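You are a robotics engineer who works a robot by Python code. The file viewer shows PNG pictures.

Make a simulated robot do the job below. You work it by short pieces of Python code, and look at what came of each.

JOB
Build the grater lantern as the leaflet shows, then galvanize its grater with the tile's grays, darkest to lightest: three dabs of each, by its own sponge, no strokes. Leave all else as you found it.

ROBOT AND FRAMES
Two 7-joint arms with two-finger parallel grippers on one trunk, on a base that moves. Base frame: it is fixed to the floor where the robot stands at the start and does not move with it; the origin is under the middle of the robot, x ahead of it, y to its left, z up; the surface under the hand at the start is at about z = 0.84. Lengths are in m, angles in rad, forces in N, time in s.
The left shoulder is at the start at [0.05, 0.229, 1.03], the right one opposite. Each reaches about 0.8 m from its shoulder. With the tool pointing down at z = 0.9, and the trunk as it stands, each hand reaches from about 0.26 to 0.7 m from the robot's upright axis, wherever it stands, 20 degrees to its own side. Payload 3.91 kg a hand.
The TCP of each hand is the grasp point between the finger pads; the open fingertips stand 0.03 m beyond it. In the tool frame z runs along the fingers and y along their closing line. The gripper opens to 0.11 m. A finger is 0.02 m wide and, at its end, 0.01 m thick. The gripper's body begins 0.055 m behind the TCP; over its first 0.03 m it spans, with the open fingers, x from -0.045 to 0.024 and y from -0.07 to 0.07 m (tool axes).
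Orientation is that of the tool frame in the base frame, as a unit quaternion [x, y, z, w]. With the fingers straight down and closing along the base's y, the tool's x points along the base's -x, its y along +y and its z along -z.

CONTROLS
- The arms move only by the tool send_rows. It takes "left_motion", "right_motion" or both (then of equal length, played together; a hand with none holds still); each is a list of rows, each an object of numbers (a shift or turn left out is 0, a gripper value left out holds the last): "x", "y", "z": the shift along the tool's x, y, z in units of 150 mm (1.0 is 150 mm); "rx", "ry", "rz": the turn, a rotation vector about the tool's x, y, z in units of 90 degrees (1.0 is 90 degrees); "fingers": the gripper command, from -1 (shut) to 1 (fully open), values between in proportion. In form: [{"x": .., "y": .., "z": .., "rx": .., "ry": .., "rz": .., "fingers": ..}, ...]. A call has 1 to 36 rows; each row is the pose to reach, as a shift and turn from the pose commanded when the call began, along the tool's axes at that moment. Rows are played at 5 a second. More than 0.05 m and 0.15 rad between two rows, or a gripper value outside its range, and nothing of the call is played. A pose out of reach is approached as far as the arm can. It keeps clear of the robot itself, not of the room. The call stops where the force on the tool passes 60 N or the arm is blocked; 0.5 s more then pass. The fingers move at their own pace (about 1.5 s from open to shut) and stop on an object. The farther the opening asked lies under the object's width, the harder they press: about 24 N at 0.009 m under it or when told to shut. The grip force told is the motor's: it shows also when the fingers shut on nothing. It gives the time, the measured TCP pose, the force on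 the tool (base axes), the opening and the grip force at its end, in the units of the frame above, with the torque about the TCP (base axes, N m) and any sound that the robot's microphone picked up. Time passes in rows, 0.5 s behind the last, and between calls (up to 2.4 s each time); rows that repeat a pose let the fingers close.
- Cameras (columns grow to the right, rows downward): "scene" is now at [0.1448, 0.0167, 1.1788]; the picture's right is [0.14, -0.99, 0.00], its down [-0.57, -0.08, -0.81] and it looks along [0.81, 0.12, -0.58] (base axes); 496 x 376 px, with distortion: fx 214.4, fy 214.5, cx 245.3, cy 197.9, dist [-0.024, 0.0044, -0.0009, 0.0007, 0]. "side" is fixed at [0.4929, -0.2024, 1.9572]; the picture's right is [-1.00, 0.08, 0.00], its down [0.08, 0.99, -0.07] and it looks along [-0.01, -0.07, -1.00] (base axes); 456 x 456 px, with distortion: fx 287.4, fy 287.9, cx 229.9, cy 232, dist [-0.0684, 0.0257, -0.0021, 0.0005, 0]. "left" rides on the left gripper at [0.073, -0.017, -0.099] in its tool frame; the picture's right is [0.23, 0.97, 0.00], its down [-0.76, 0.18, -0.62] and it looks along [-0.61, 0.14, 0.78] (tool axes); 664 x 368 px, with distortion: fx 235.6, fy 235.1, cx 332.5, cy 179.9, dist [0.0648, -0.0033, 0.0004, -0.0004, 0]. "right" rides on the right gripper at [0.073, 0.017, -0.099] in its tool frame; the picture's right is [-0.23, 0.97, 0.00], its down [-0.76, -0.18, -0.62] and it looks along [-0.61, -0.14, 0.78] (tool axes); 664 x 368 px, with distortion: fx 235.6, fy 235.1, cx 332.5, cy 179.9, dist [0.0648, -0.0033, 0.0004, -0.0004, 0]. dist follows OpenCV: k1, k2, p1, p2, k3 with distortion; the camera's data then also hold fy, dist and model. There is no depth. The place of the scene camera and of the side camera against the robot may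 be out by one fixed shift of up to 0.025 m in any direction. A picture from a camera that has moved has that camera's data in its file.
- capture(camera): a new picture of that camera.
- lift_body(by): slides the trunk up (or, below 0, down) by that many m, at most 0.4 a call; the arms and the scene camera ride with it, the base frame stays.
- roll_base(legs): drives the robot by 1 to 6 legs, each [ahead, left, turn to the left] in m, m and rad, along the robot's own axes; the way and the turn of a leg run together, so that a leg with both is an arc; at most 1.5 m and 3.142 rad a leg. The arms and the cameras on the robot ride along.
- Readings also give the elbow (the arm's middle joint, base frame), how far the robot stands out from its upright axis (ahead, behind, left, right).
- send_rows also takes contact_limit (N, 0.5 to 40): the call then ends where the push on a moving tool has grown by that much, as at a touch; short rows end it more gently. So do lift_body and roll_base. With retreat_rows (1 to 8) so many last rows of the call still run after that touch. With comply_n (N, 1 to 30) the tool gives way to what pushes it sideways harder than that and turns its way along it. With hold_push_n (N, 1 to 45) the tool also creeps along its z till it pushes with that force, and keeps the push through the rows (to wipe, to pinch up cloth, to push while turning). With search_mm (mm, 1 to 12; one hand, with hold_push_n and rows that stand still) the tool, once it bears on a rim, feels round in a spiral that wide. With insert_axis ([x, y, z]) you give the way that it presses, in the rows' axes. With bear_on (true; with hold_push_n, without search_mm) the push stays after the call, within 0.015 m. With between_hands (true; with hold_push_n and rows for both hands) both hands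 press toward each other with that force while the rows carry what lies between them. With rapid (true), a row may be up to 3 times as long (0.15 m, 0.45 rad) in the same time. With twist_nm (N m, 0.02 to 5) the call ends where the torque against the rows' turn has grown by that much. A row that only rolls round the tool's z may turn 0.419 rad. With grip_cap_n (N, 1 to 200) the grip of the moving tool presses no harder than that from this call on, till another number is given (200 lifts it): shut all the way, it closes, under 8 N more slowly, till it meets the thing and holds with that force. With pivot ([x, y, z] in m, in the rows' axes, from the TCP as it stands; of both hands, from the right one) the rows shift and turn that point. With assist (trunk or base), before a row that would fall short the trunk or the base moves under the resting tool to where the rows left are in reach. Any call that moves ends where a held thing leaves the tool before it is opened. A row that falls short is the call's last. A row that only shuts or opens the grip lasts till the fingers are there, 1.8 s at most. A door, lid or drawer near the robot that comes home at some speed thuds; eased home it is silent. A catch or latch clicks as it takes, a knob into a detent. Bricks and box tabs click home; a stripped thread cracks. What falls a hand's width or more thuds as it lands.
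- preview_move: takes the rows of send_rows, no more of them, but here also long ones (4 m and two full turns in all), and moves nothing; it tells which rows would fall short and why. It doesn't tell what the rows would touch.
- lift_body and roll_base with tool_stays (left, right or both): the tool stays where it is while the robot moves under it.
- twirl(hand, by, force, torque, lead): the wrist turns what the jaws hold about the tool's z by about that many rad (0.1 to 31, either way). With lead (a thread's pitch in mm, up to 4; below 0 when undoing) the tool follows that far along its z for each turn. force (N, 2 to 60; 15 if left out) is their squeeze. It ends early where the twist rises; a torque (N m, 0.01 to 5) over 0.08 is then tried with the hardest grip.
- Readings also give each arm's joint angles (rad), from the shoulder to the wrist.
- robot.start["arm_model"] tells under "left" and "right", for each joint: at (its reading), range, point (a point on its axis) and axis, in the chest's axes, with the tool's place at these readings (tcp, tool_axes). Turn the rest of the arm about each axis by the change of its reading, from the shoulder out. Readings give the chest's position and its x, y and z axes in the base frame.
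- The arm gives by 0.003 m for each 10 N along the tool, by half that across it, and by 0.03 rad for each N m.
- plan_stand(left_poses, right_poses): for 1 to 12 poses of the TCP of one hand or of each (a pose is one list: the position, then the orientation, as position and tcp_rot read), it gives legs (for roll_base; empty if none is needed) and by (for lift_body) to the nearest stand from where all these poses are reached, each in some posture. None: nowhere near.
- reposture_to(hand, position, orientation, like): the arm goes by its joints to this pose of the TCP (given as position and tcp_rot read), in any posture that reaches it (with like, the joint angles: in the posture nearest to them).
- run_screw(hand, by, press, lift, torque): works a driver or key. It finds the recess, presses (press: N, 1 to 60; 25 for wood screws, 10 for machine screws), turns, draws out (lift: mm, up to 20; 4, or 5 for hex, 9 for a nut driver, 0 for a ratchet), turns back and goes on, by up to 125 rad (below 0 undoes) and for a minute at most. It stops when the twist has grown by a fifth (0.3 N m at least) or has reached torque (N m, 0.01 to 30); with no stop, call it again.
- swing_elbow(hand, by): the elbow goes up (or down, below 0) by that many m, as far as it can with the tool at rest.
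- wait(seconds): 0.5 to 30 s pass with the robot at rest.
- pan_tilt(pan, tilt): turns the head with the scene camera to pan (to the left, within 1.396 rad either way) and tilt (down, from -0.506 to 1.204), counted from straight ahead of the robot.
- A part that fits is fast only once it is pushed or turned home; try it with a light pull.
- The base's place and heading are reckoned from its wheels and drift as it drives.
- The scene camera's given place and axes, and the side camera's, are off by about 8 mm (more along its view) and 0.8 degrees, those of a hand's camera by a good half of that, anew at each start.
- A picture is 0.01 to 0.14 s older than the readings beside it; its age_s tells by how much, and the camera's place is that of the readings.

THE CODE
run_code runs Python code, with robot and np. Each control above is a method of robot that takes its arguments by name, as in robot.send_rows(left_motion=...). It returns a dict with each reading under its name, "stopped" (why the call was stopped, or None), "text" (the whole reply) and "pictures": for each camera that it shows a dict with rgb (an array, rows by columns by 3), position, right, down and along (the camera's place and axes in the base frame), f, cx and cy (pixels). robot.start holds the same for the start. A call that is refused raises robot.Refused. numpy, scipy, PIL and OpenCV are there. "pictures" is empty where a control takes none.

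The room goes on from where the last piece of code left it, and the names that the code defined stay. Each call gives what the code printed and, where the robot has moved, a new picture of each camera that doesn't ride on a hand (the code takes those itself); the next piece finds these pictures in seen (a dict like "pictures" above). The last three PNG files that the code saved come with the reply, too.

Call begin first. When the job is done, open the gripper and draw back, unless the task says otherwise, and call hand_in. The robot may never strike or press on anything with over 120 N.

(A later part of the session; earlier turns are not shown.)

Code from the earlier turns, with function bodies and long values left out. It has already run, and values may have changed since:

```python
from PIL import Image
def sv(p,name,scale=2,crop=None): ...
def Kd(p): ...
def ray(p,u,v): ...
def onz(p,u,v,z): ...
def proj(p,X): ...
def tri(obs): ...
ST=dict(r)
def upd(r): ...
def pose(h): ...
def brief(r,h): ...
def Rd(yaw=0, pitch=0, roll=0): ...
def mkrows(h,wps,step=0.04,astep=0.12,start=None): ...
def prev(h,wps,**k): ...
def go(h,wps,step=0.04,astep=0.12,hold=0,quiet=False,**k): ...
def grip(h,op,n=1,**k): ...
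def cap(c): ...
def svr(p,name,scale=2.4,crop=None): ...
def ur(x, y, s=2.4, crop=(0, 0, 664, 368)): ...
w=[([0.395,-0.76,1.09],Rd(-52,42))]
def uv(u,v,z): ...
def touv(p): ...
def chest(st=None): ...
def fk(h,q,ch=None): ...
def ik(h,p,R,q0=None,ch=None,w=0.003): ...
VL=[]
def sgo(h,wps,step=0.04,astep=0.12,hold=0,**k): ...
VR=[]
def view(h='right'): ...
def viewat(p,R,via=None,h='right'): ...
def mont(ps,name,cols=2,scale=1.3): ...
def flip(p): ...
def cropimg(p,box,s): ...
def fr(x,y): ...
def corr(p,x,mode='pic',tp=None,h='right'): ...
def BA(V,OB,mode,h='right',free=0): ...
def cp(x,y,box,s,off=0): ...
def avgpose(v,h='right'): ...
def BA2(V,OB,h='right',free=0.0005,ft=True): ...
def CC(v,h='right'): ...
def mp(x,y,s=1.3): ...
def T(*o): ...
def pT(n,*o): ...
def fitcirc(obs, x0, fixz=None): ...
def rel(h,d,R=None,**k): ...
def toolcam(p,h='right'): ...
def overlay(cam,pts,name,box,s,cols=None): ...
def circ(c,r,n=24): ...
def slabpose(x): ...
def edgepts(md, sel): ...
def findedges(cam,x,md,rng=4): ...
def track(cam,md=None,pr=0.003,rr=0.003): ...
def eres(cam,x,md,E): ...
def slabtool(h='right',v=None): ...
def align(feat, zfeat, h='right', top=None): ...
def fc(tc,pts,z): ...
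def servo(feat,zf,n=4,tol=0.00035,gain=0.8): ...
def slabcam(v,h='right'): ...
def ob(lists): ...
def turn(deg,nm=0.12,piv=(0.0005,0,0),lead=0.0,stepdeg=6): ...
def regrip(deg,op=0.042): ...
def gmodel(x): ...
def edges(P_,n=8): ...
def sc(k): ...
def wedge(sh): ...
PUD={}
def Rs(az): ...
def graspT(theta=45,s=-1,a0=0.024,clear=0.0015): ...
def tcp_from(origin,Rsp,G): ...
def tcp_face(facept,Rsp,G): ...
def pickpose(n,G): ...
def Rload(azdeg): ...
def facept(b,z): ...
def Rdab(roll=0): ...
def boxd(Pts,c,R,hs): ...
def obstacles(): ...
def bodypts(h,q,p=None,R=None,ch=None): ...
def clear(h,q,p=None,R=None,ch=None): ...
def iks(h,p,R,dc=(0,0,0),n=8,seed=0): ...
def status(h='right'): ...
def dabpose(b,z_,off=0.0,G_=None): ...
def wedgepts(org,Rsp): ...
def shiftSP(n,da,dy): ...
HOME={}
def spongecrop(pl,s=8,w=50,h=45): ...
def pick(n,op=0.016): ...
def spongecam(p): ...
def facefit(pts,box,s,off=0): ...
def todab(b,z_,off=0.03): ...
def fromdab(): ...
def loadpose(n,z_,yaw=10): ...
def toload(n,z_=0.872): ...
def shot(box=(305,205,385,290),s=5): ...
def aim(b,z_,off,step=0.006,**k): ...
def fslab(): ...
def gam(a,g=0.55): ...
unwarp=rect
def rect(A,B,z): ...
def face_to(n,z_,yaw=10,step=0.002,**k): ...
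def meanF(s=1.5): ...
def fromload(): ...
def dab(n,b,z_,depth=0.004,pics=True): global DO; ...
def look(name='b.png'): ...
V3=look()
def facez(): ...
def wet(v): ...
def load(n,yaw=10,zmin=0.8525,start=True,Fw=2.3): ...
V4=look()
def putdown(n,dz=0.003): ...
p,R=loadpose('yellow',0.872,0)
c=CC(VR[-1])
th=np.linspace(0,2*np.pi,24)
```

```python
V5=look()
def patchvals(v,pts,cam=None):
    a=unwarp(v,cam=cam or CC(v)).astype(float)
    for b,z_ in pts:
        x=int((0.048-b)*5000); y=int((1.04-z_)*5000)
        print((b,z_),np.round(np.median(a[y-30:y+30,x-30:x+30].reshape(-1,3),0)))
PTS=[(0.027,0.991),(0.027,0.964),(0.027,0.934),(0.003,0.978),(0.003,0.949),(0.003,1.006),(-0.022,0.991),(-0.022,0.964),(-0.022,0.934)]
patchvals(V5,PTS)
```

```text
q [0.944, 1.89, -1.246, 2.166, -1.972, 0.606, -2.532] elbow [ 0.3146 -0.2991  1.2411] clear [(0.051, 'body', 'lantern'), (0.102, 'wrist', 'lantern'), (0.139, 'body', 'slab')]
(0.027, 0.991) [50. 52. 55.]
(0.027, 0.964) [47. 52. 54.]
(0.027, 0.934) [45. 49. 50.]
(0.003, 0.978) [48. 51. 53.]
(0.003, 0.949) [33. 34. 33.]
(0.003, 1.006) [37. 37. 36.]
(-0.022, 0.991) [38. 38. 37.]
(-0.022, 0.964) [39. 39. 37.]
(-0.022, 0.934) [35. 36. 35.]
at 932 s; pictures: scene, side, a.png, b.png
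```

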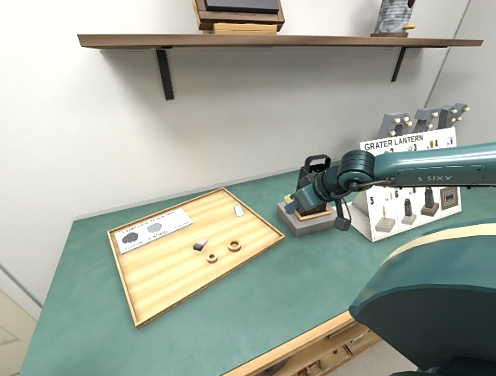

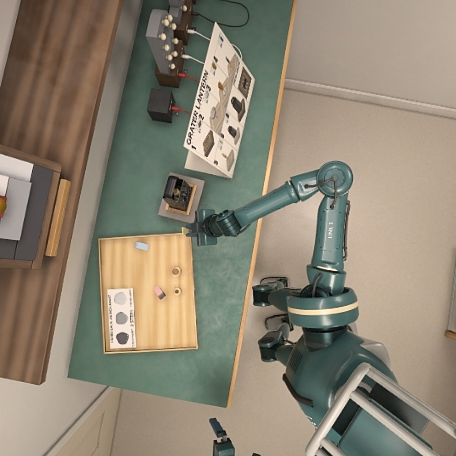

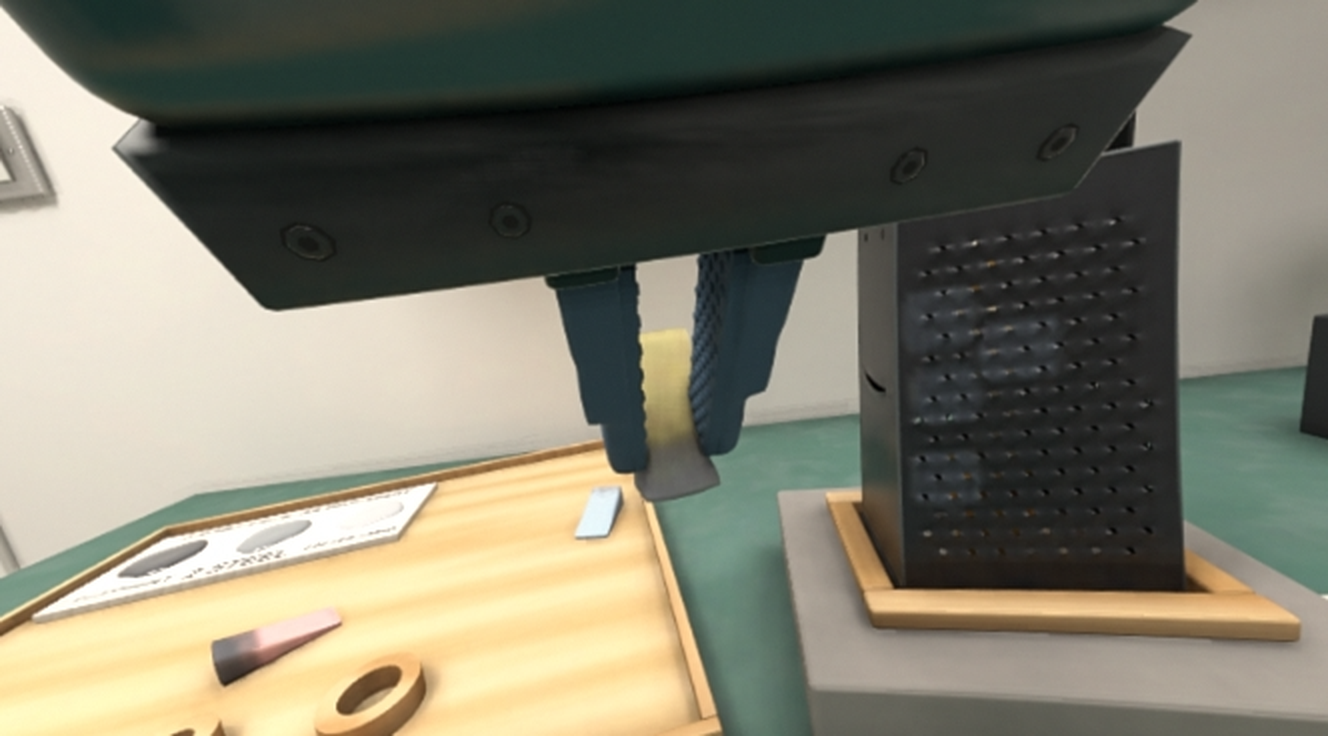

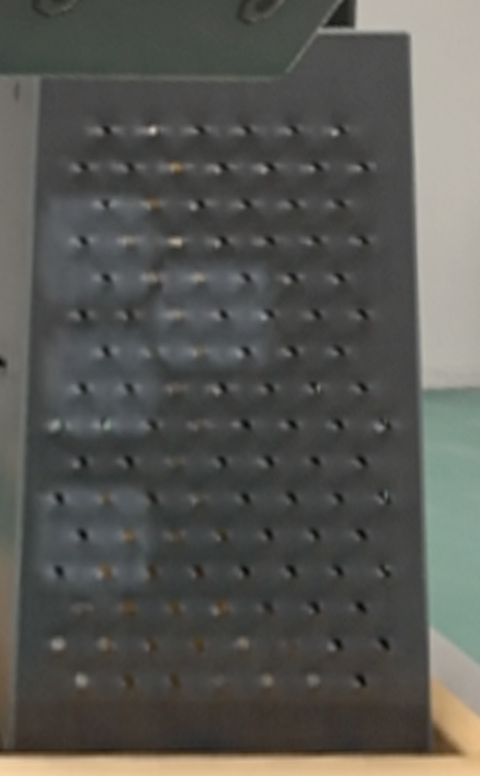

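```python
def avgview(n=8,h='right'):
    view(h); v=(VR if h=='right' else VL)[-1]
    acc=[np.asarray(cap(h)['rgb']).astype(float) for _ in range(n)]
    q=dict(v[0]); q['rgb']=np.mean(acc,0).round().astype(np.uint8); return (q,v[1])
def stretch(a,lo=20,hi=100): return np.clip((np.asarray(a).astype(float)-lo)/(hi-lo)*255,0,255).astype(np.uint8)
va=avgview(4)
print('top view'); vt=VR[-3]; print(np.round(vt[1][0],3)); patchvals(vt,PTS,cam=slabcam(vt))
Image.fromarray(np.hstack([stretch(unwarp(va,cam=CC(va))),stretch(unwarp(vt),25,120)])).save('b.png')
Image.fromarray(stretch(cropimg(va[0],(420,90,600,300),5),15,130)).save('a.png')
```

```text
top view
[ 0.591 -0.392  1.003]
(0.027, 0.991) [53. 60. 60.]
(0.027, 0.964) [58. 63. 61.]
(0.027, 0.934) [63. 63. 61.]
(0.003, 0.978) [55. 58. 58.]
(0.003, 0.949) [53. 53. 48.]
(0.003, 1.006) [38. 40. 38.]
(-0.022, 0.991) [39. 42. 39.]
(-0.022, 0.964) [49. 51. 47.]
(-0.022, 0.934) [51. 50. 46.]
at 933 s; pictures: scene, side, b.png, a.png
```

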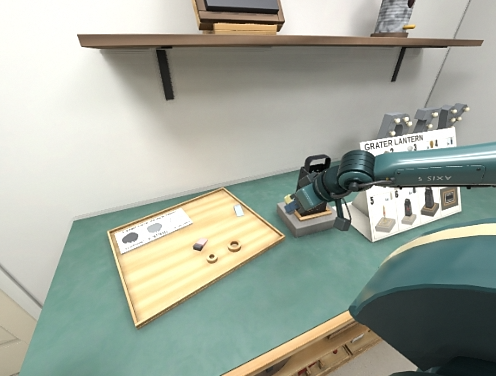

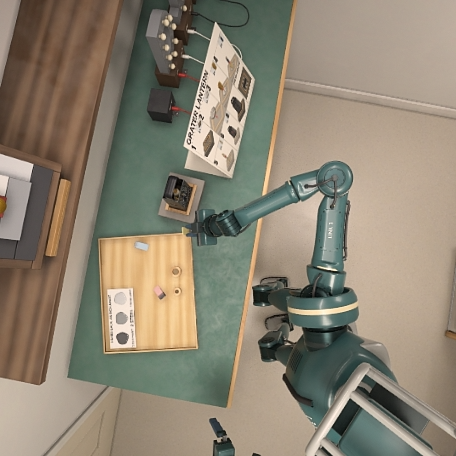

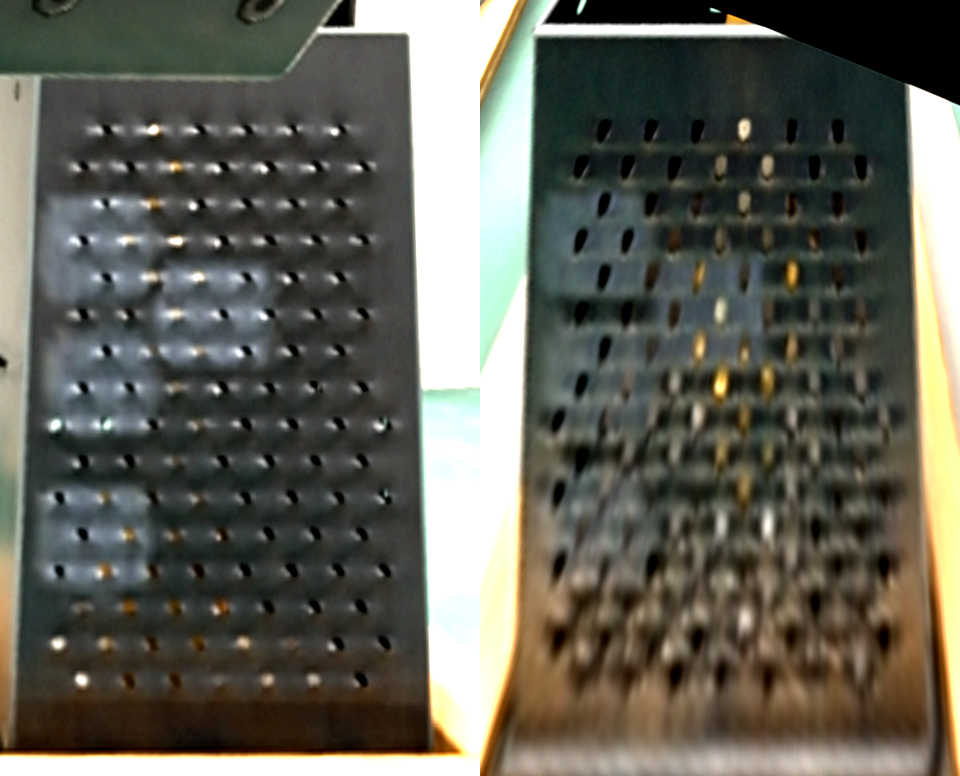

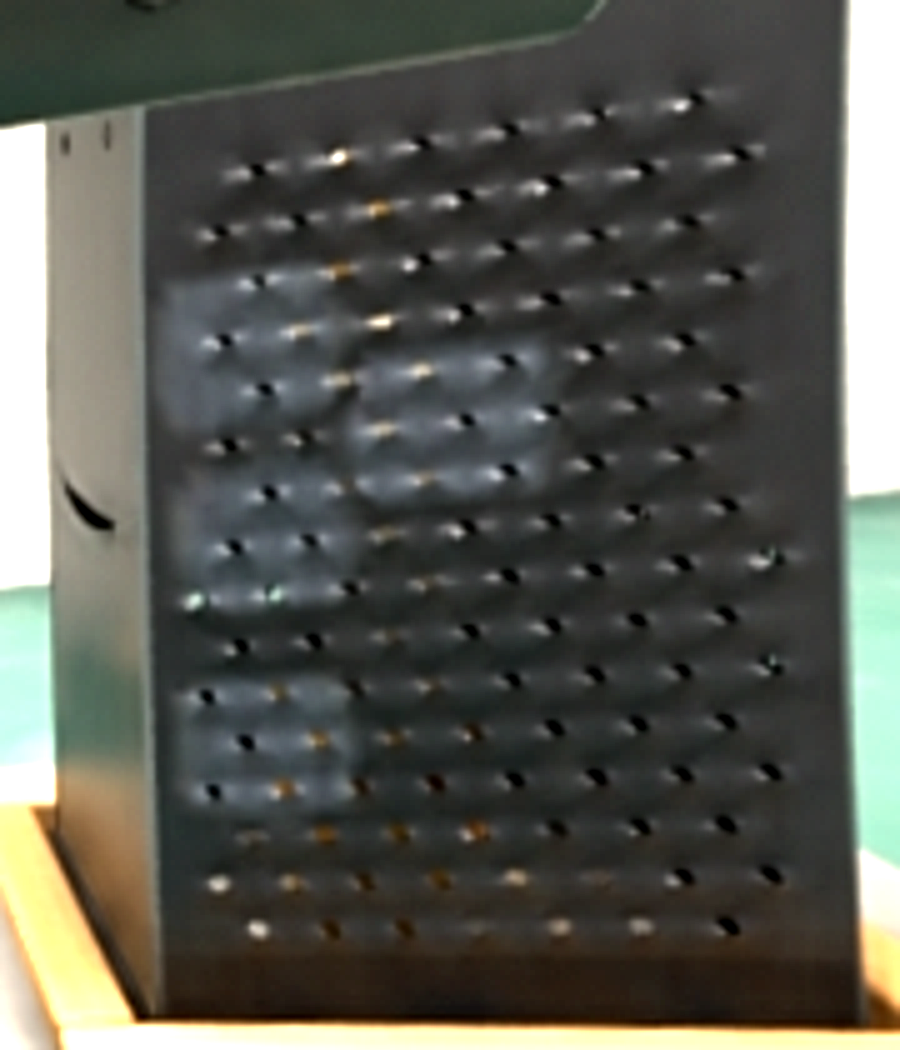

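```python
for v in (V3,V4,V5): patchvals(v,[(0.027,0.964),(-0.022,0.964)])
sgo('right',[(uv(0.68,-0.03,1.02),Rd(-10,28))],step=0.025,quiet=True)
load('yellow',0,zmin=0.853,Fw=2.2)
```

```text
(0.027, 0.964) [45. 49. 51.]
(-0.022, 0.964) [36. 36. 35.]
(0.027, 0.964) [56. 61. 63.]
(-0.022, 0.964) [44. 44. 43.]
(0.027, 0.964) [47. 52. 54.]
(-0.022, 0.964) [39. 39. 37.]
  q [1.091, 0.471, -1.304, 1.211, -2.759, 0.871, -2.056] elbow [ 0.5677 -0.0355  1.0633] clear [(0.024, 'cam', 'table'), (0.062, 'body', 'table'), (0.085, 'wrist', 'table')]
face [0.9118 0.2412 0.872 ] F [0.4, 0.1, 0.1] g 1.1 []
before (array([76., 71., 62.]), np.float64(1.066), np.float64(0.869))
z 0.8553 F [-0.23  0.08  1.28]
z 0.8553 F [-0.02 -0.22  1.16]
z 0.8532 F [-0.25 -0.12  2.  ]
face [0.914  0.2402 0.8532] F [-0.1, 1.2, 1.2] g 0.8 []
face [0.9143 0.2391 0.8711] F [0.0, 0.1, 0.1] g 0.9 []
after (array([77., 73., 66.]), np.float64(1.054), np.float64(0.899))
at 950 s; pictures: scene, side, c.png
```

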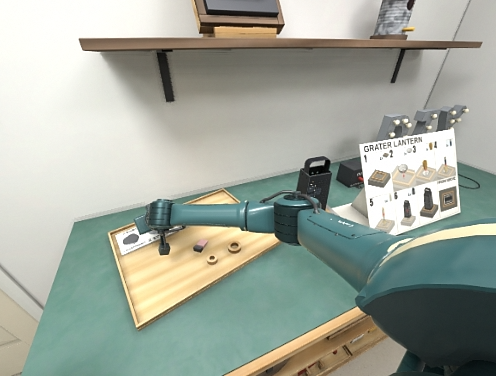

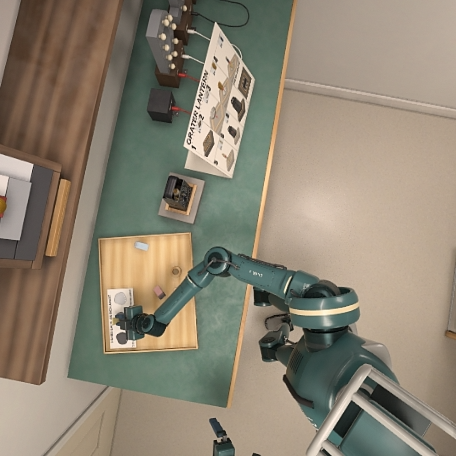

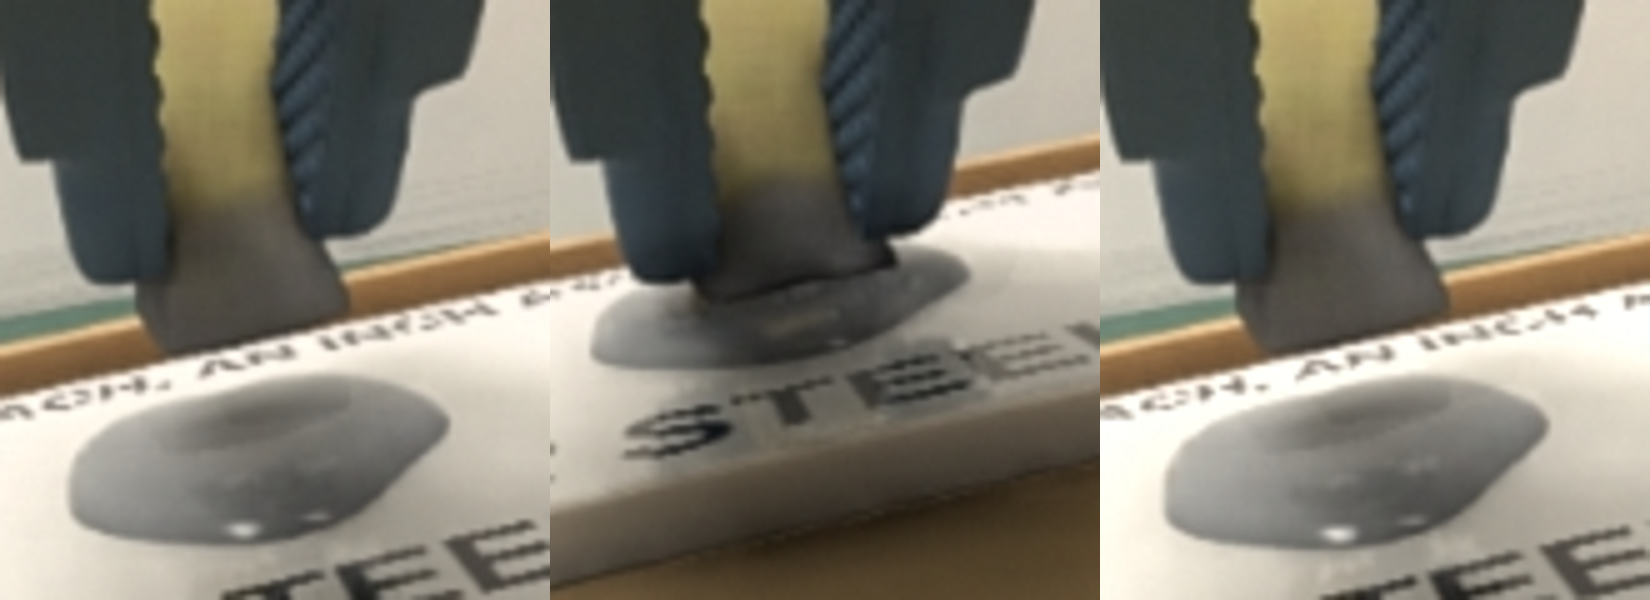

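```python
fromload(); todab(0.0,0.950); dab('yellow',-0.001,0.950,depth=0.0058); print(wet(VR[-4]),wet(VR[-1]))
import shutil; shutil.copy('a.png','c.png')
V6=look(); patchvals(V6,PTS)
Image.fromarray(np.hstack([stretch(unwarp(V5,cam=CC(V5))),stretch(unwarp(V6,cam=CC(V6)))])).save('b.png')
```

```text
t=958.7 stop=None pos=[0.5905, -0.3924, 0.9751] q=[0.939, -0.163, 0.3, 0.051] F=[0.7, -0.3, 1.1] T=[0.02, 0.02, -0.03] op=0.0163 g=1.4 right joints allow a turn about the tool's z of: [2.443, -4.887] stops so far: 1
  q [0.965, 1.972, -1.374, 1.997, -1.93, 0.609, 0.7] elbow [ 0.2883 -0.2962  1.253 ] clear [(0.04, 'cam', 'lantern'), (0.057, 'body', 'leaflet'), (0.071, 'body', 'lantern')]
track [ 0.0001  0.0013 -0.0004  0.0001 -0.      0.0001] 126 0.16
track [ 0.0005  0.0002  0.0001  0.0003  0.0001 -0.    ] 95 0.23
b -0.0005 z 0.9497 gap 0.0099
stop None F [-2.12  0.09  0.16] ax -2.03293685907599
track [ 0.0008  0.0014 -0.0001  0.0003 -0.0001  0.0005] 75 0.21
b -0.0012 z 0.9492 gap -0.0056
(array([172., 169., 162.]), np.float64(1.019), np.float64(0.959)) (array([179., 175., 163.]), np.float64(1.026), np.float64(0.93))
  q [0.93, 1.885, -1.26, 2.168, -2.011, 0.585, -2.505] elbow [ 0.3161 -0.2951  1.2456] clear [(0.052, 'body', 'lantern'), (0.103, 'wrist', 'lantern'), (0.139, 'body', 'slab')]
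(0.027, 0.991) [55. 58. 60.]
(0.027, 0.964) [51. 55. 58.]
(0.027, 0.934) [48. 52. 54.]
(0.003, 0.978) [51. 54. 56.]
(0.003, 0.949) [50. 54. 56.]
(0.003, 1.006) [41. 40. 39.]
(-0.022, 0.991) [40. 40. 39.]
(-0.022, 0.964) [39. 39. 37.]
(-0.022, 0.934) [37. 38. 36.]
at 975 s; pictures: scene, side, c.png, a.png, b.png
```

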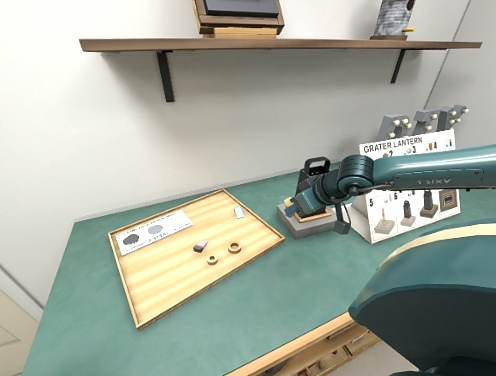

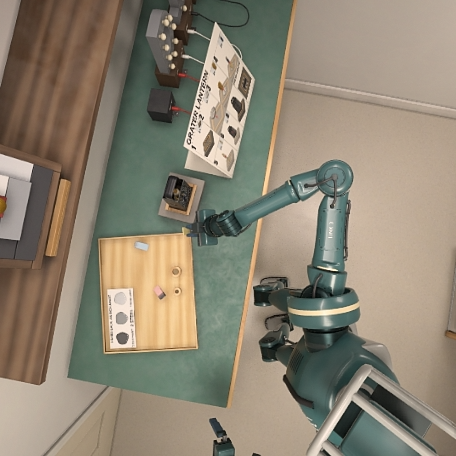

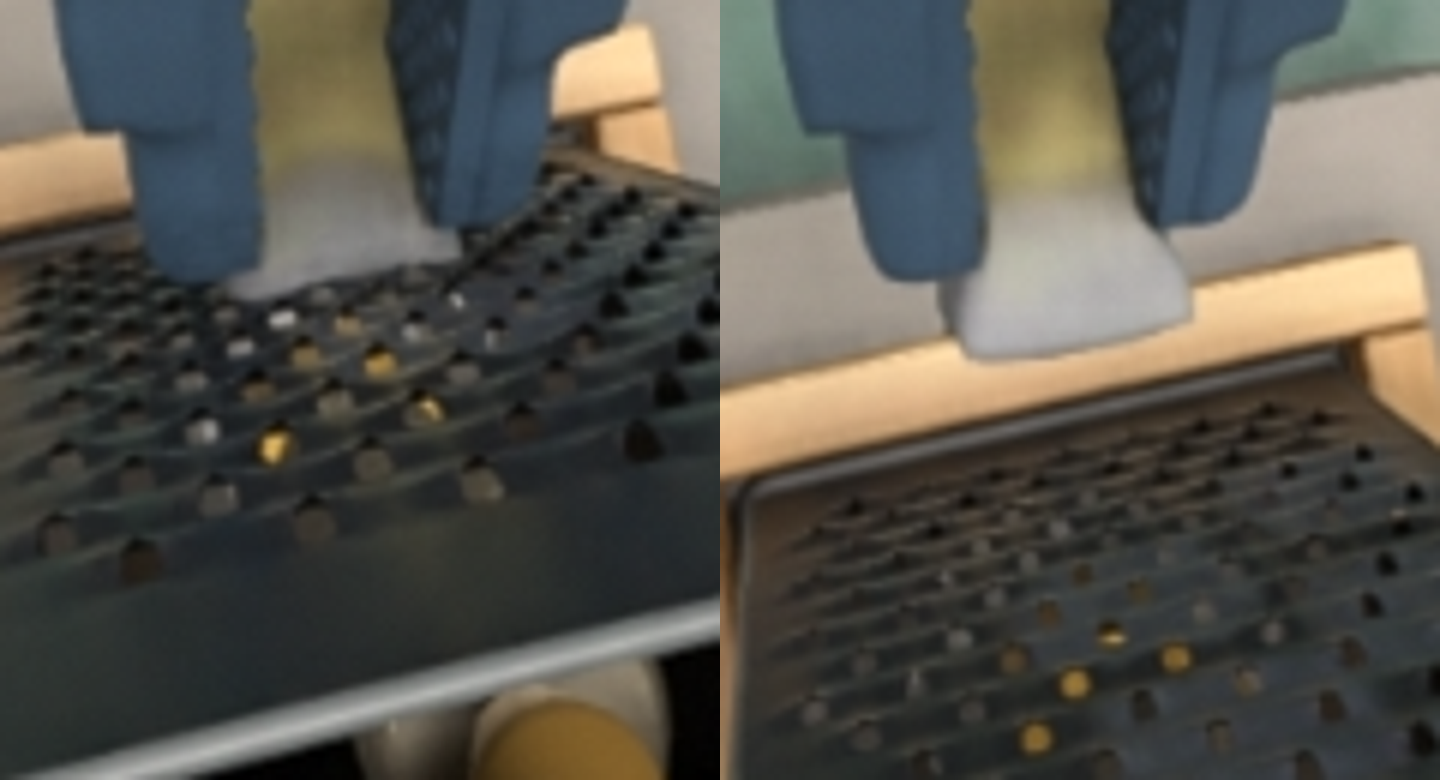

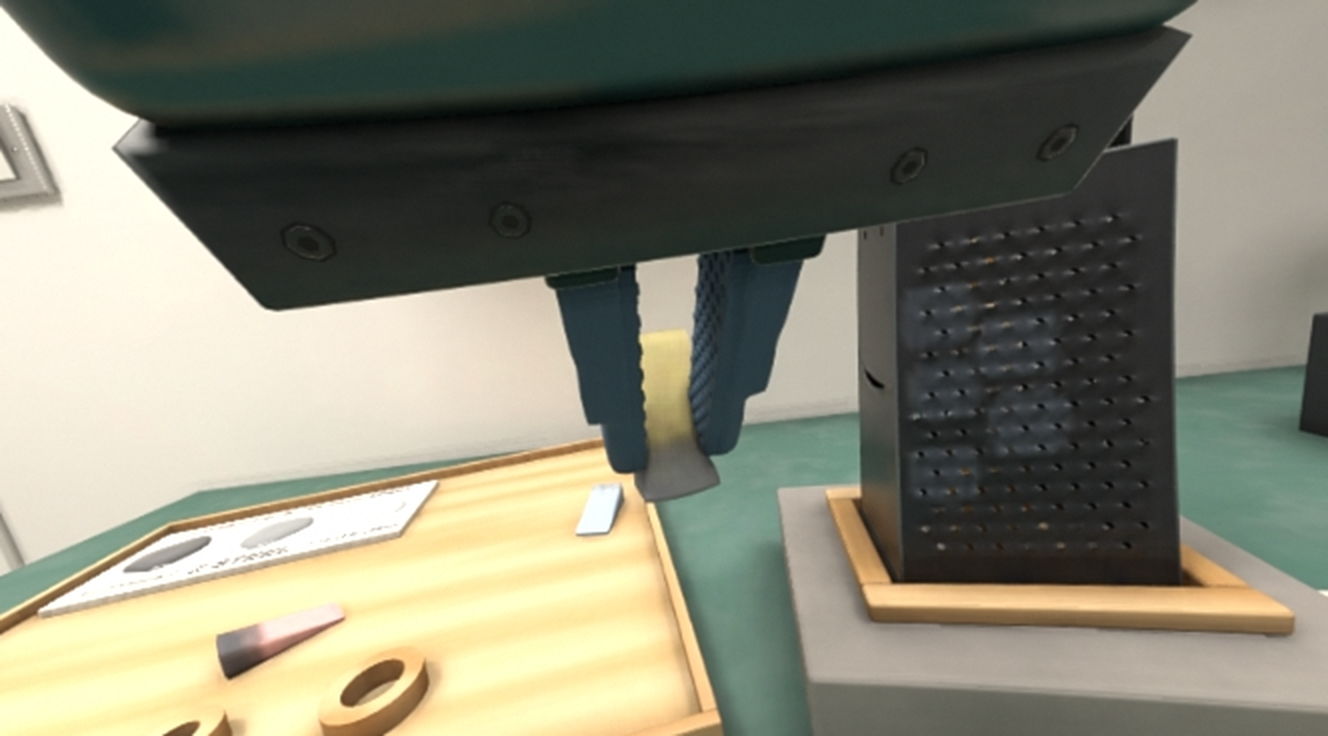

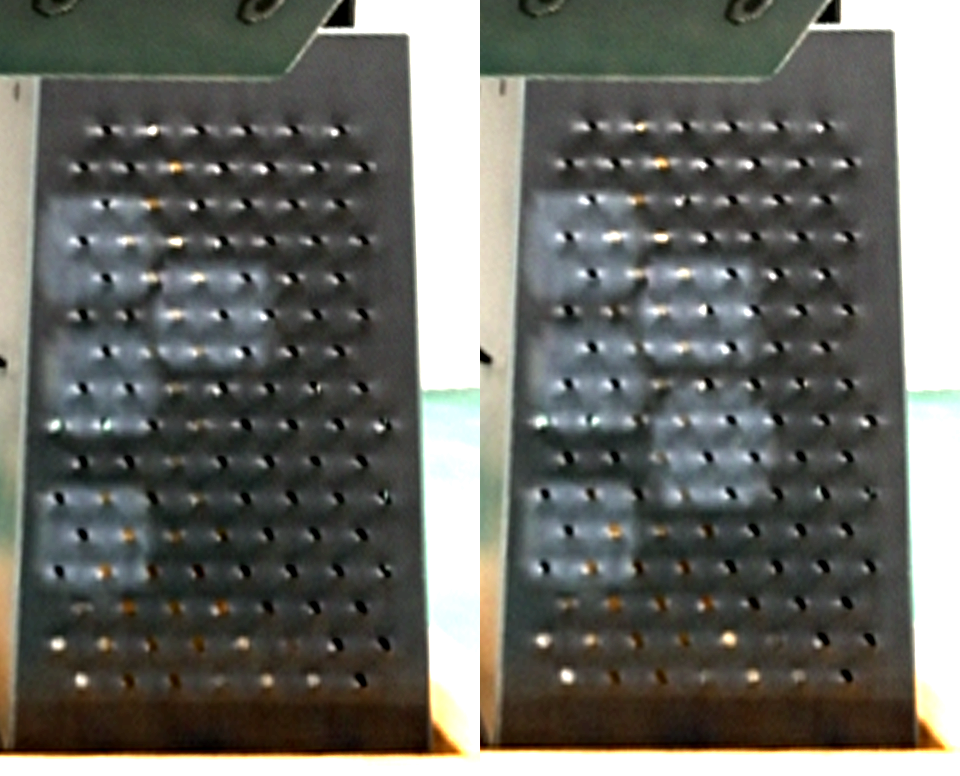

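```python
sgo('right',[(uv(0.68,-0.03,1.02),Rd(-10,28))],step=0.025,quiet=True)
load('yellow',0,zmin=0.853,Fw=2.2)
w=wet(VR[-1]); assert w[2]>0.888, w
fromload(); todab(0.0,1.006); dab('yellow',-0.001,1.007,depth=0.005); print(wet(VR[-4]),wet(VR[-1]))
```

```text
q [1.087, 0.473, -1.304, 1.208, -2.766, 0.862, -2.049] elbow [ 0.5636 -0.0364  1.0647] clear [(0.024, 'cam', 'table'), (0.063, 'body', 'table'), (0.085, 'wrist', 'table')]
face [0.9135 0.2395 0.872 ] F [0.0, -0.6, 0.8] g 1.4 []
before (array([71., 67., 58.]), np.float64(1.061), np.float64(0.864))
z 0.8545 F [-0.3  -0.23  1.3 ]
z 0.8522 F [-0.31 -0.04  2.03]
face [0.9135 0.2396 0.8522] F [-0.3, 0.2, 1.5] g 1.6 []
face [0.915  0.2407 0.8726] F [-0.8, -1.1, 0.5] g 0.9 []
after (array([71., 67., 58.]), np.float64(1.066), np.float64(0.869))
Traceback (most recent call last):
  File "code148", line 3, in <module>
    w=wet(VR[-1]); assert w[2]>0.888, w
                          ^^^^^^^^^^
AssertionError: (array([71., 67., 58.]), np.float64(1.066), np.float64(0.869))
at 991 s; pictures: scene, side, c.png
```

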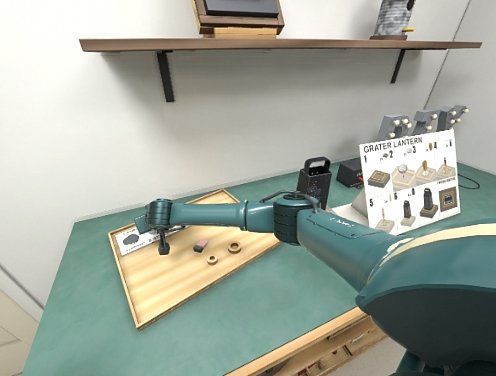

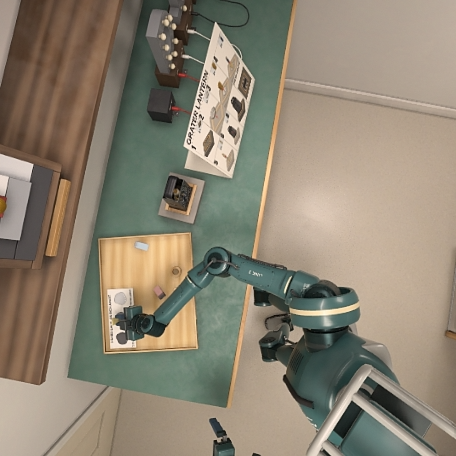

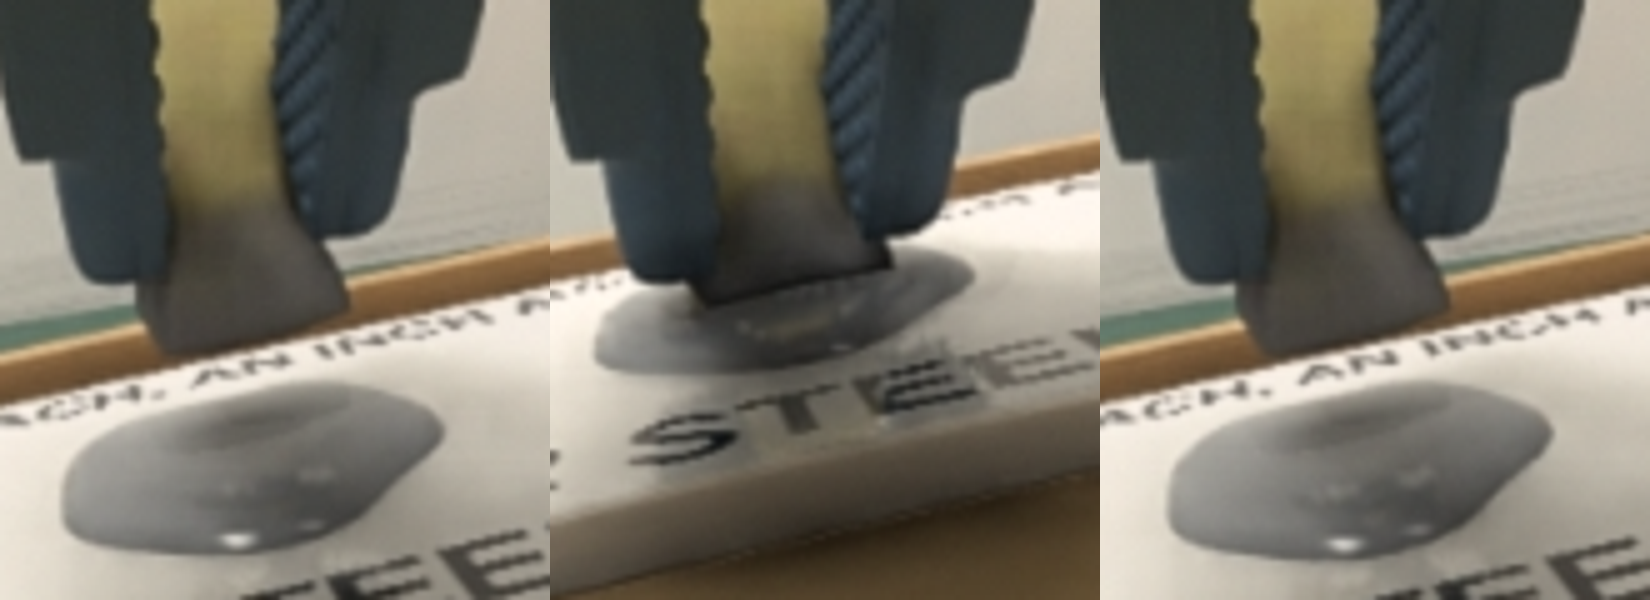

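```python
for i in range(len(VR)-22,len(VR)):
    if VR[i][1][0][0]>0.9: print(i,np.round(VR[i][1][0],4),wet(VR[i]))
load('yellow',0,zmin=0.852,Fw=2.4,start=False)
```

```text
194 [0.9216 0.0126 0.9045] (array([106.,  95.,  63.]), np.float64(1.124), np.float64(0.668))
195 [0.9216 0.0125 0.9047] (array([102.,  90.,  60.]), np.float64(1.127), np.float64(0.666))
196 [0.9216 0.0118 0.887 ] (array([48., 48., 45.]), np.float64(1.016), np.float64(0.942))
197 [0.922  0.0132 0.905 ] (array([72., 69., 62.]), np.float64(1.051), np.float64(0.9))
204 [0.9213 0.0136 0.9061] (array([76., 71., 62.]), np.float64(1.066), np.float64(0.869))
205 [0.9231 0.0119 0.8873] (array([50., 50., 46.]), np.float64(1.012), np.float64(0.935))
206 [0.9231 0.0108 0.9052] (array([77., 73., 66.]), np.float64(1.054), np.float64(0.899))
212 [0.9222 0.0114 0.906 ] (array([71., 67., 58.]), np.float64(1.061), np.float64(0.864))
213 [0.9227 0.0113 0.8864] (array([50., 50., 46.]), np.float64(1.016), np.float64(0.926))
214 [0.9244 0.0122 0.9068] (array([71., 67., 58.]), np.float64(1.066), np.float64(0.869))
face [0.9148 0.2409 0.8725] F [0.8, -0.3, -0.2] g 1.3 []
before (array([81., 76., 66.]), np.float64(1.067), np.float64(0.873))
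z 0.856 F [0.01 0.28 0.97]
z 0.8541 F [-0.41  0.15  1.09]
z 0.8532 F [-0.32  0.16  2.14]
z 0.8502 F [-0.54  0.38  2.48]
face [0.9128 0.2415 0.8502] F [-0.3, 0.4, 3.5] g 1.1 []
face [0.9125 0.241  0.8724] F [-0.4, -0.4, 0.2] g 0.8 []
after (array([82., 78., 70.]), np.float64(1.052), np.float64(0.901))
at 1005 s; pictures: scene, side, c.png
```

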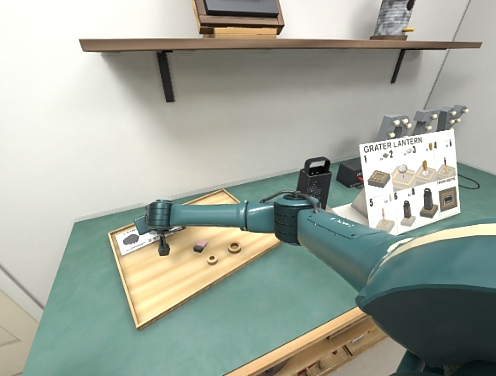

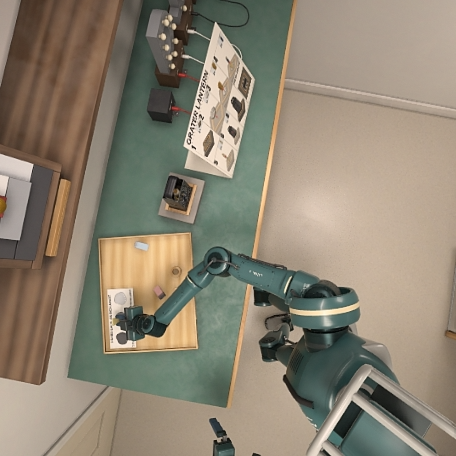

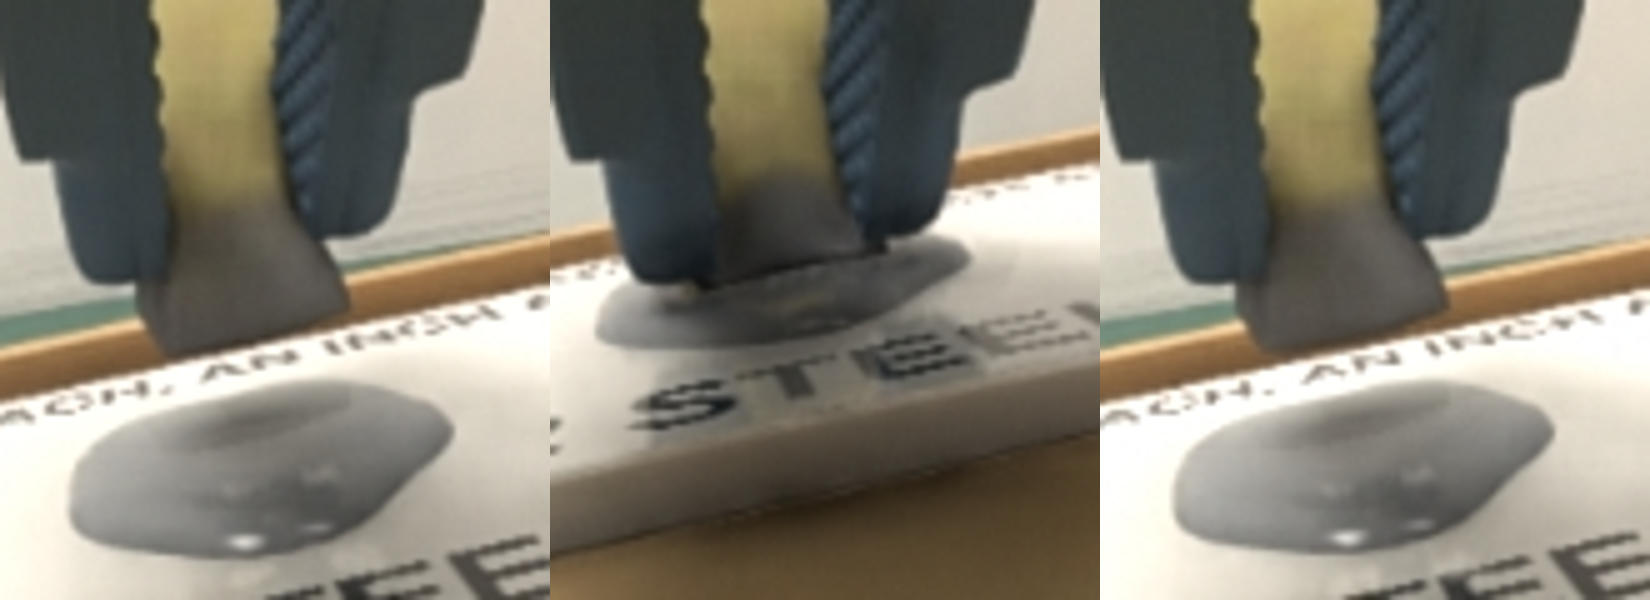

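```python
fromload(); todab(0.0,1.006); dab('yellow',-0.001,1.007,depth=0.005); print(wet(VR[-4]),wet(VR[-1]))
shutil.copy('a.png','c.png')
V7=look(); patchvals(V7,PTS)
Image.fromarray(np.hstack([stretch(unwarp(V6,cam=CC(V6))),stretch(unwarp(V7,cam=CC(V7)))])).save('b.png')
```

```text
t=1014.1 stop=None pos=[0.5942, -0.3939, 1.0298] q=[0.938, -0.162, 0.302, 0.053] F=[0.5, 0.8, -0.5] T=[-0.02, 0.0, 0.01] op=0.0162 g=1.0 right joints allow a turn about the tool's z of: [2.443, -3.665] stops so far: 1
  q [0.981, 2.018, -1.223, 2.005, -1.763, 0.737, 0.574] elbow [ 0.2777 -0.2937  1.2645] clear [(0.068, 'body', 'leaflet'), (0.069, 'body', 'lantern'), (0.079, 'cam', 'lantern')]
track [0.0012 0.0011 0.001  0.0003 0.0001 0.    ] 108 0.16
track [ 0.0002  0.0012  0.0003  0.0001 -0.0003  0.0004] 100 0.55
b -0.0006 z 1.0068 gap 0.0104
stop None F [-1.48  0.73  0.12] ax -1.6425504536564102
track [0.0003 0.0016 0.0005 0.0002 0.     0.0004] 79 0.5
b -0.0006 z 1.0065 gap -0.0044
(array([168., 166., 159.]), np.float64(1.017), np.float64(0.96)) (array([175., 171., 159.]), np.float64(1.026), np.float64(0.931))
  q [0.901, 1.881, -1.232, 2.155, -1.983, 0.576, -2.531] elbow [ 0.3183 -0.2957  1.2457] clear [(0.049, 'body', 'lantern'), (0.1, 'wrist', 'lantern'), (0.137, 'body', 'slab')]
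(0.027, 0.991) [53. 56. 58.]
(0.027, 0.964) [52. 55. 58.]
(0.027, 0.934) [48. 52. 54.]
(0.003, 0.978) [51. 54. 56.]
(0.003, 0.949) [50. 54. 56.]
(0.003, 1.006) [53. 55. 58.]
(-0.022, 0.991) [40. 40. 39.]
(-0.022, 0.964) [40. 40. 39.]
(-0.022, 0.934) [38. 38. 37.]
at 1031 s; pictures: scene, side, c.png, a.png, b.png
```

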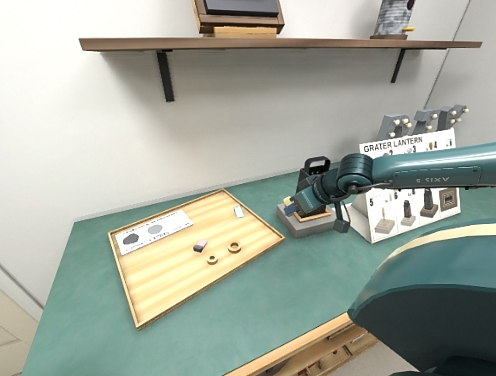

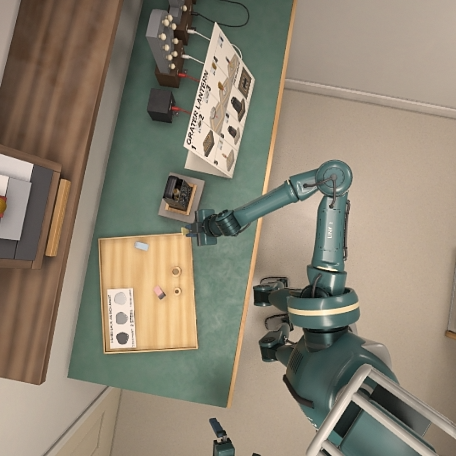

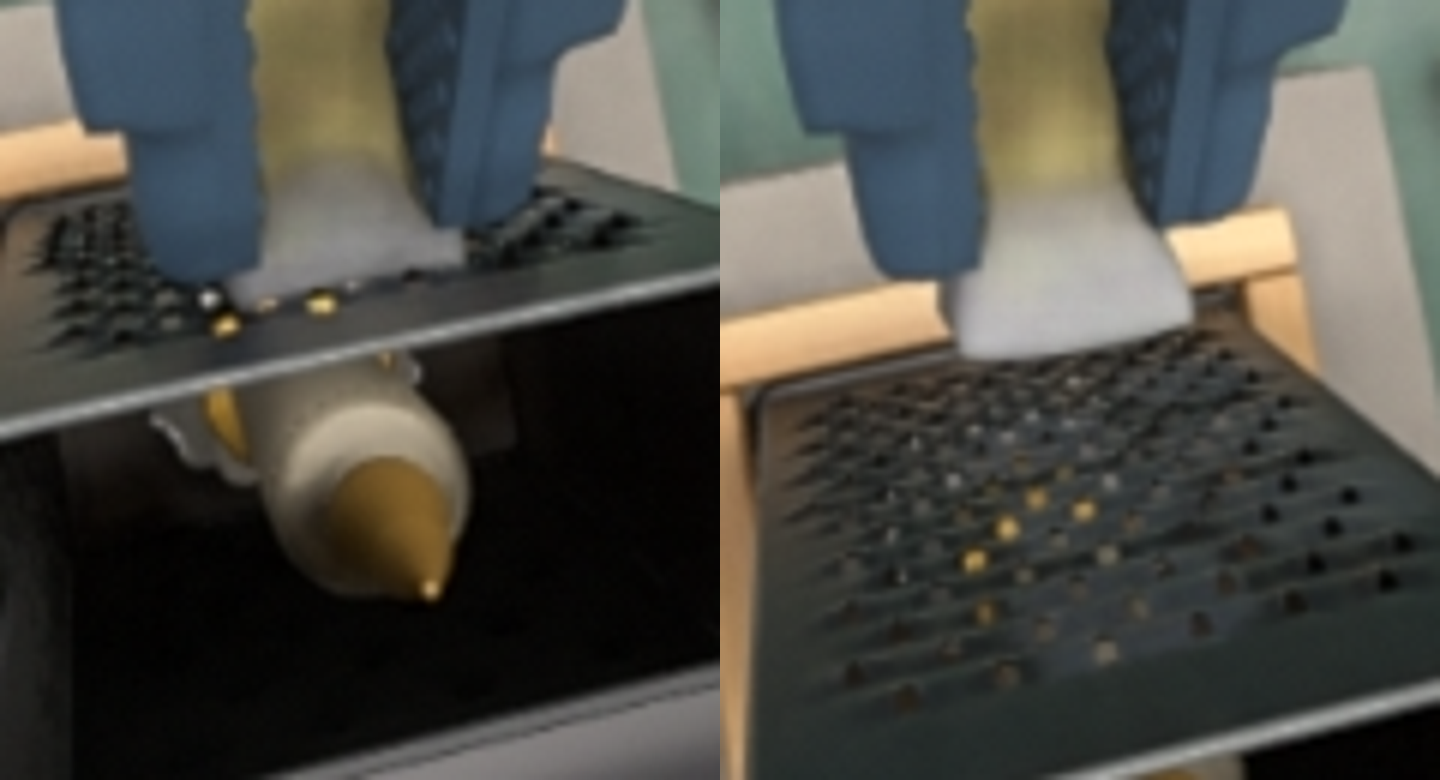

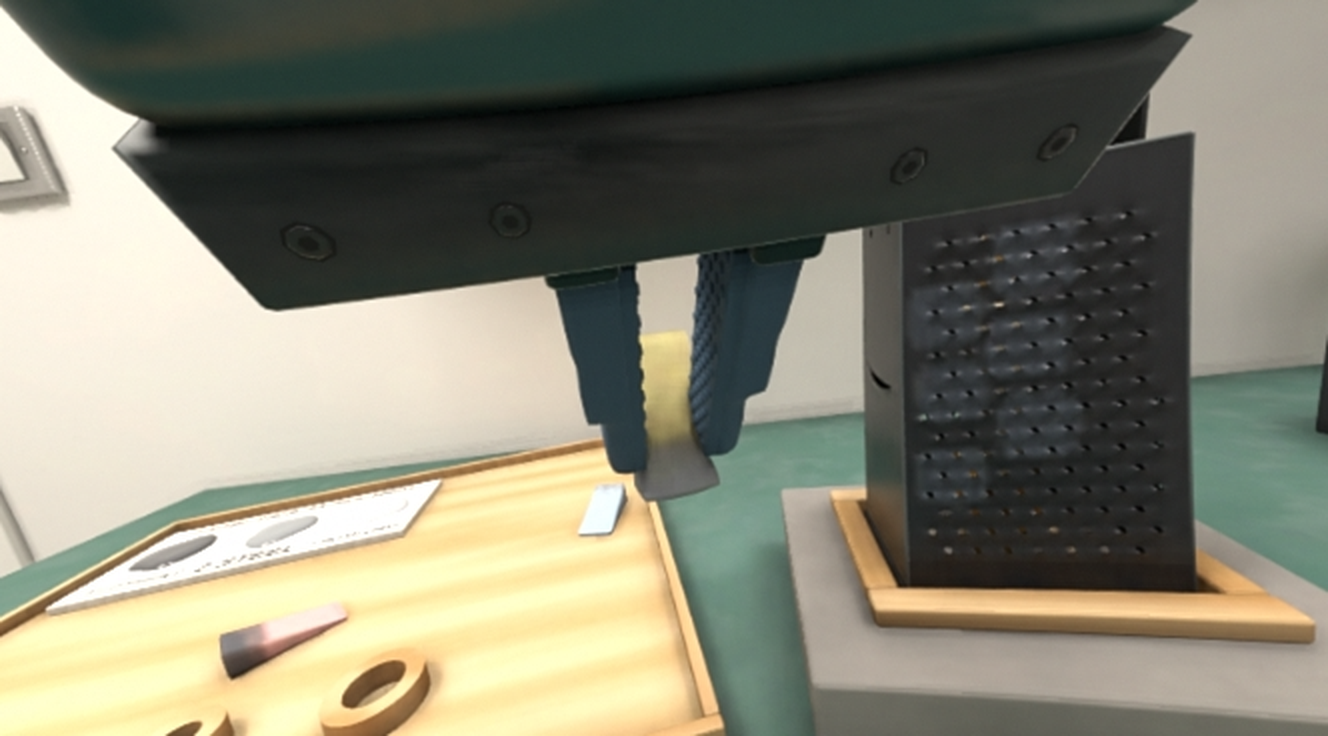

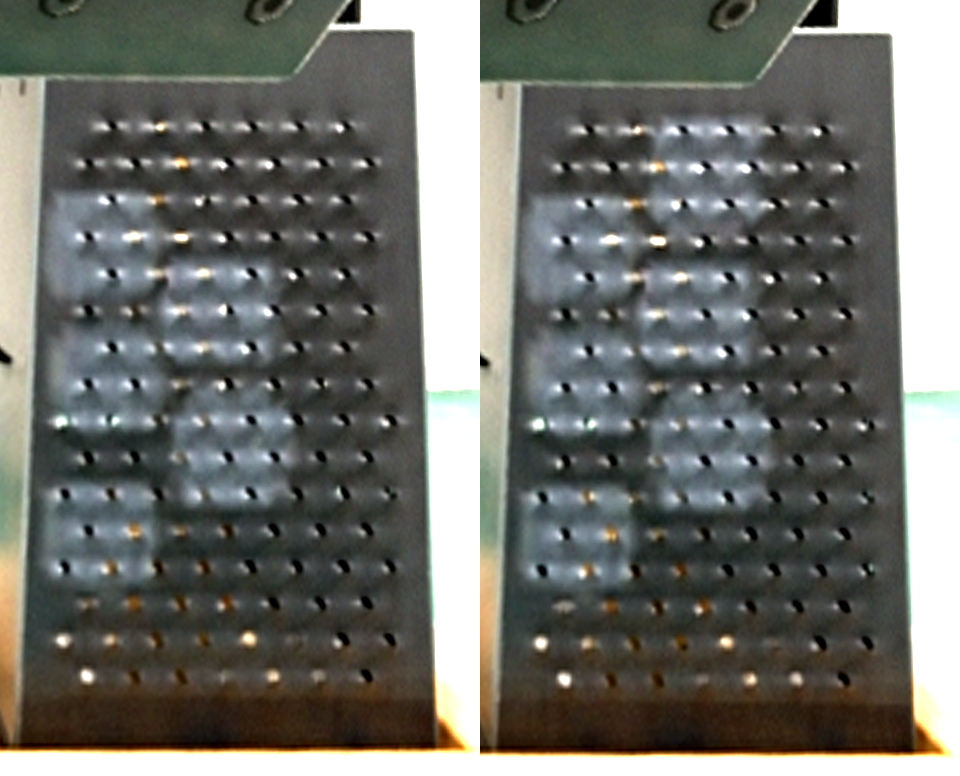

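```python
sgo('right',[(uv(0.68,-0.03,1.02),Rd(-15,25)),(uv(0.714,0.11,1.0),Rd(-48,10))],step=0.025,quiet=True)
r=upd(robot.roll_base(legs=[[0,0,0.32]])); print(r['robot x, y, heading'],r['stopped']); status()
p,R=HOME['yellow'][0]
sgo('right',[(uv(0.78,0.13,0.99),Rd(-60,-35))],step=0.02,quiet=True); status()
sgo('right',[(p+[0,0,0.10],R)],step=0.015,astep=0.08,contact_limit=6); status()
sgo('right',[(p+[0,0,0.05],R)],step=0.012,contact_limit=4); status()
```

```text
[0.2233, 0.1667, 0.359] None
  q [1.211, 0.813, -1.108, 1.78, -1.946, 1.836, -1.424] elbow [0.6438 0.0011 1.1206] clear [(0.164, 'upper', 'lantern'), (0.177, 'fore', 'lantern'), (0.19, 'fore', 'shelf')]
  q [0.942, 1.175, -0.827, 1.295, -1.22, 1.719, -1.641] elbow [ 0.6022 -0.112   1.125 ] clear [(0.105, 'upper', 'lantern'), (0.109, 'fore', 'lantern'), (0.152, 'body', 'table')]
t=1040.8 stop=None pos=[0.7914, -0.1552, 0.9778] q=[0.669, 0.67, 0.229, -0.226] F=[-0.4, -0.5, -0.1] T=[0.02, -0.02, -0.01] op=0.0162 g=1.0 right joints allow a turn about the tool's z of: [4.538, -1.396] stops so far: 1
  q [0.689, 1.471, -0.799, 1.319, -0.96, 1.363, -1.51] elbow [ 0.555  -0.1757  1.1669] clear [(0.065, 'fore', 'lantern'), (0.107, 'wrist', 'lantern'), (0.137, 'body', 'table')]
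t=1043.2 stop=None pos=[0.7918, -0.1546, 0.9279] q=[0.668, 0.669, 0.23, -0.23] F=[0.3, 0.2, 0.0] T=[0.01, 0.02, -0.04] op=0.0162 g=0.9 right joints allow a turn about the tool's z of: [4.538, -1.396] stops so far: 1
  q [0.618, 1.414, -0.834, 1.258, -0.946, 1.288, -1.597] elbow [ 0.557  -0.1705  1.1501] clear [(0.047, 'fore', 'lantern'), (0.087, 'body', 'table'), (0.096, 'wrist', 'lantern')]
at 1043 s; pictures: scene, side
```

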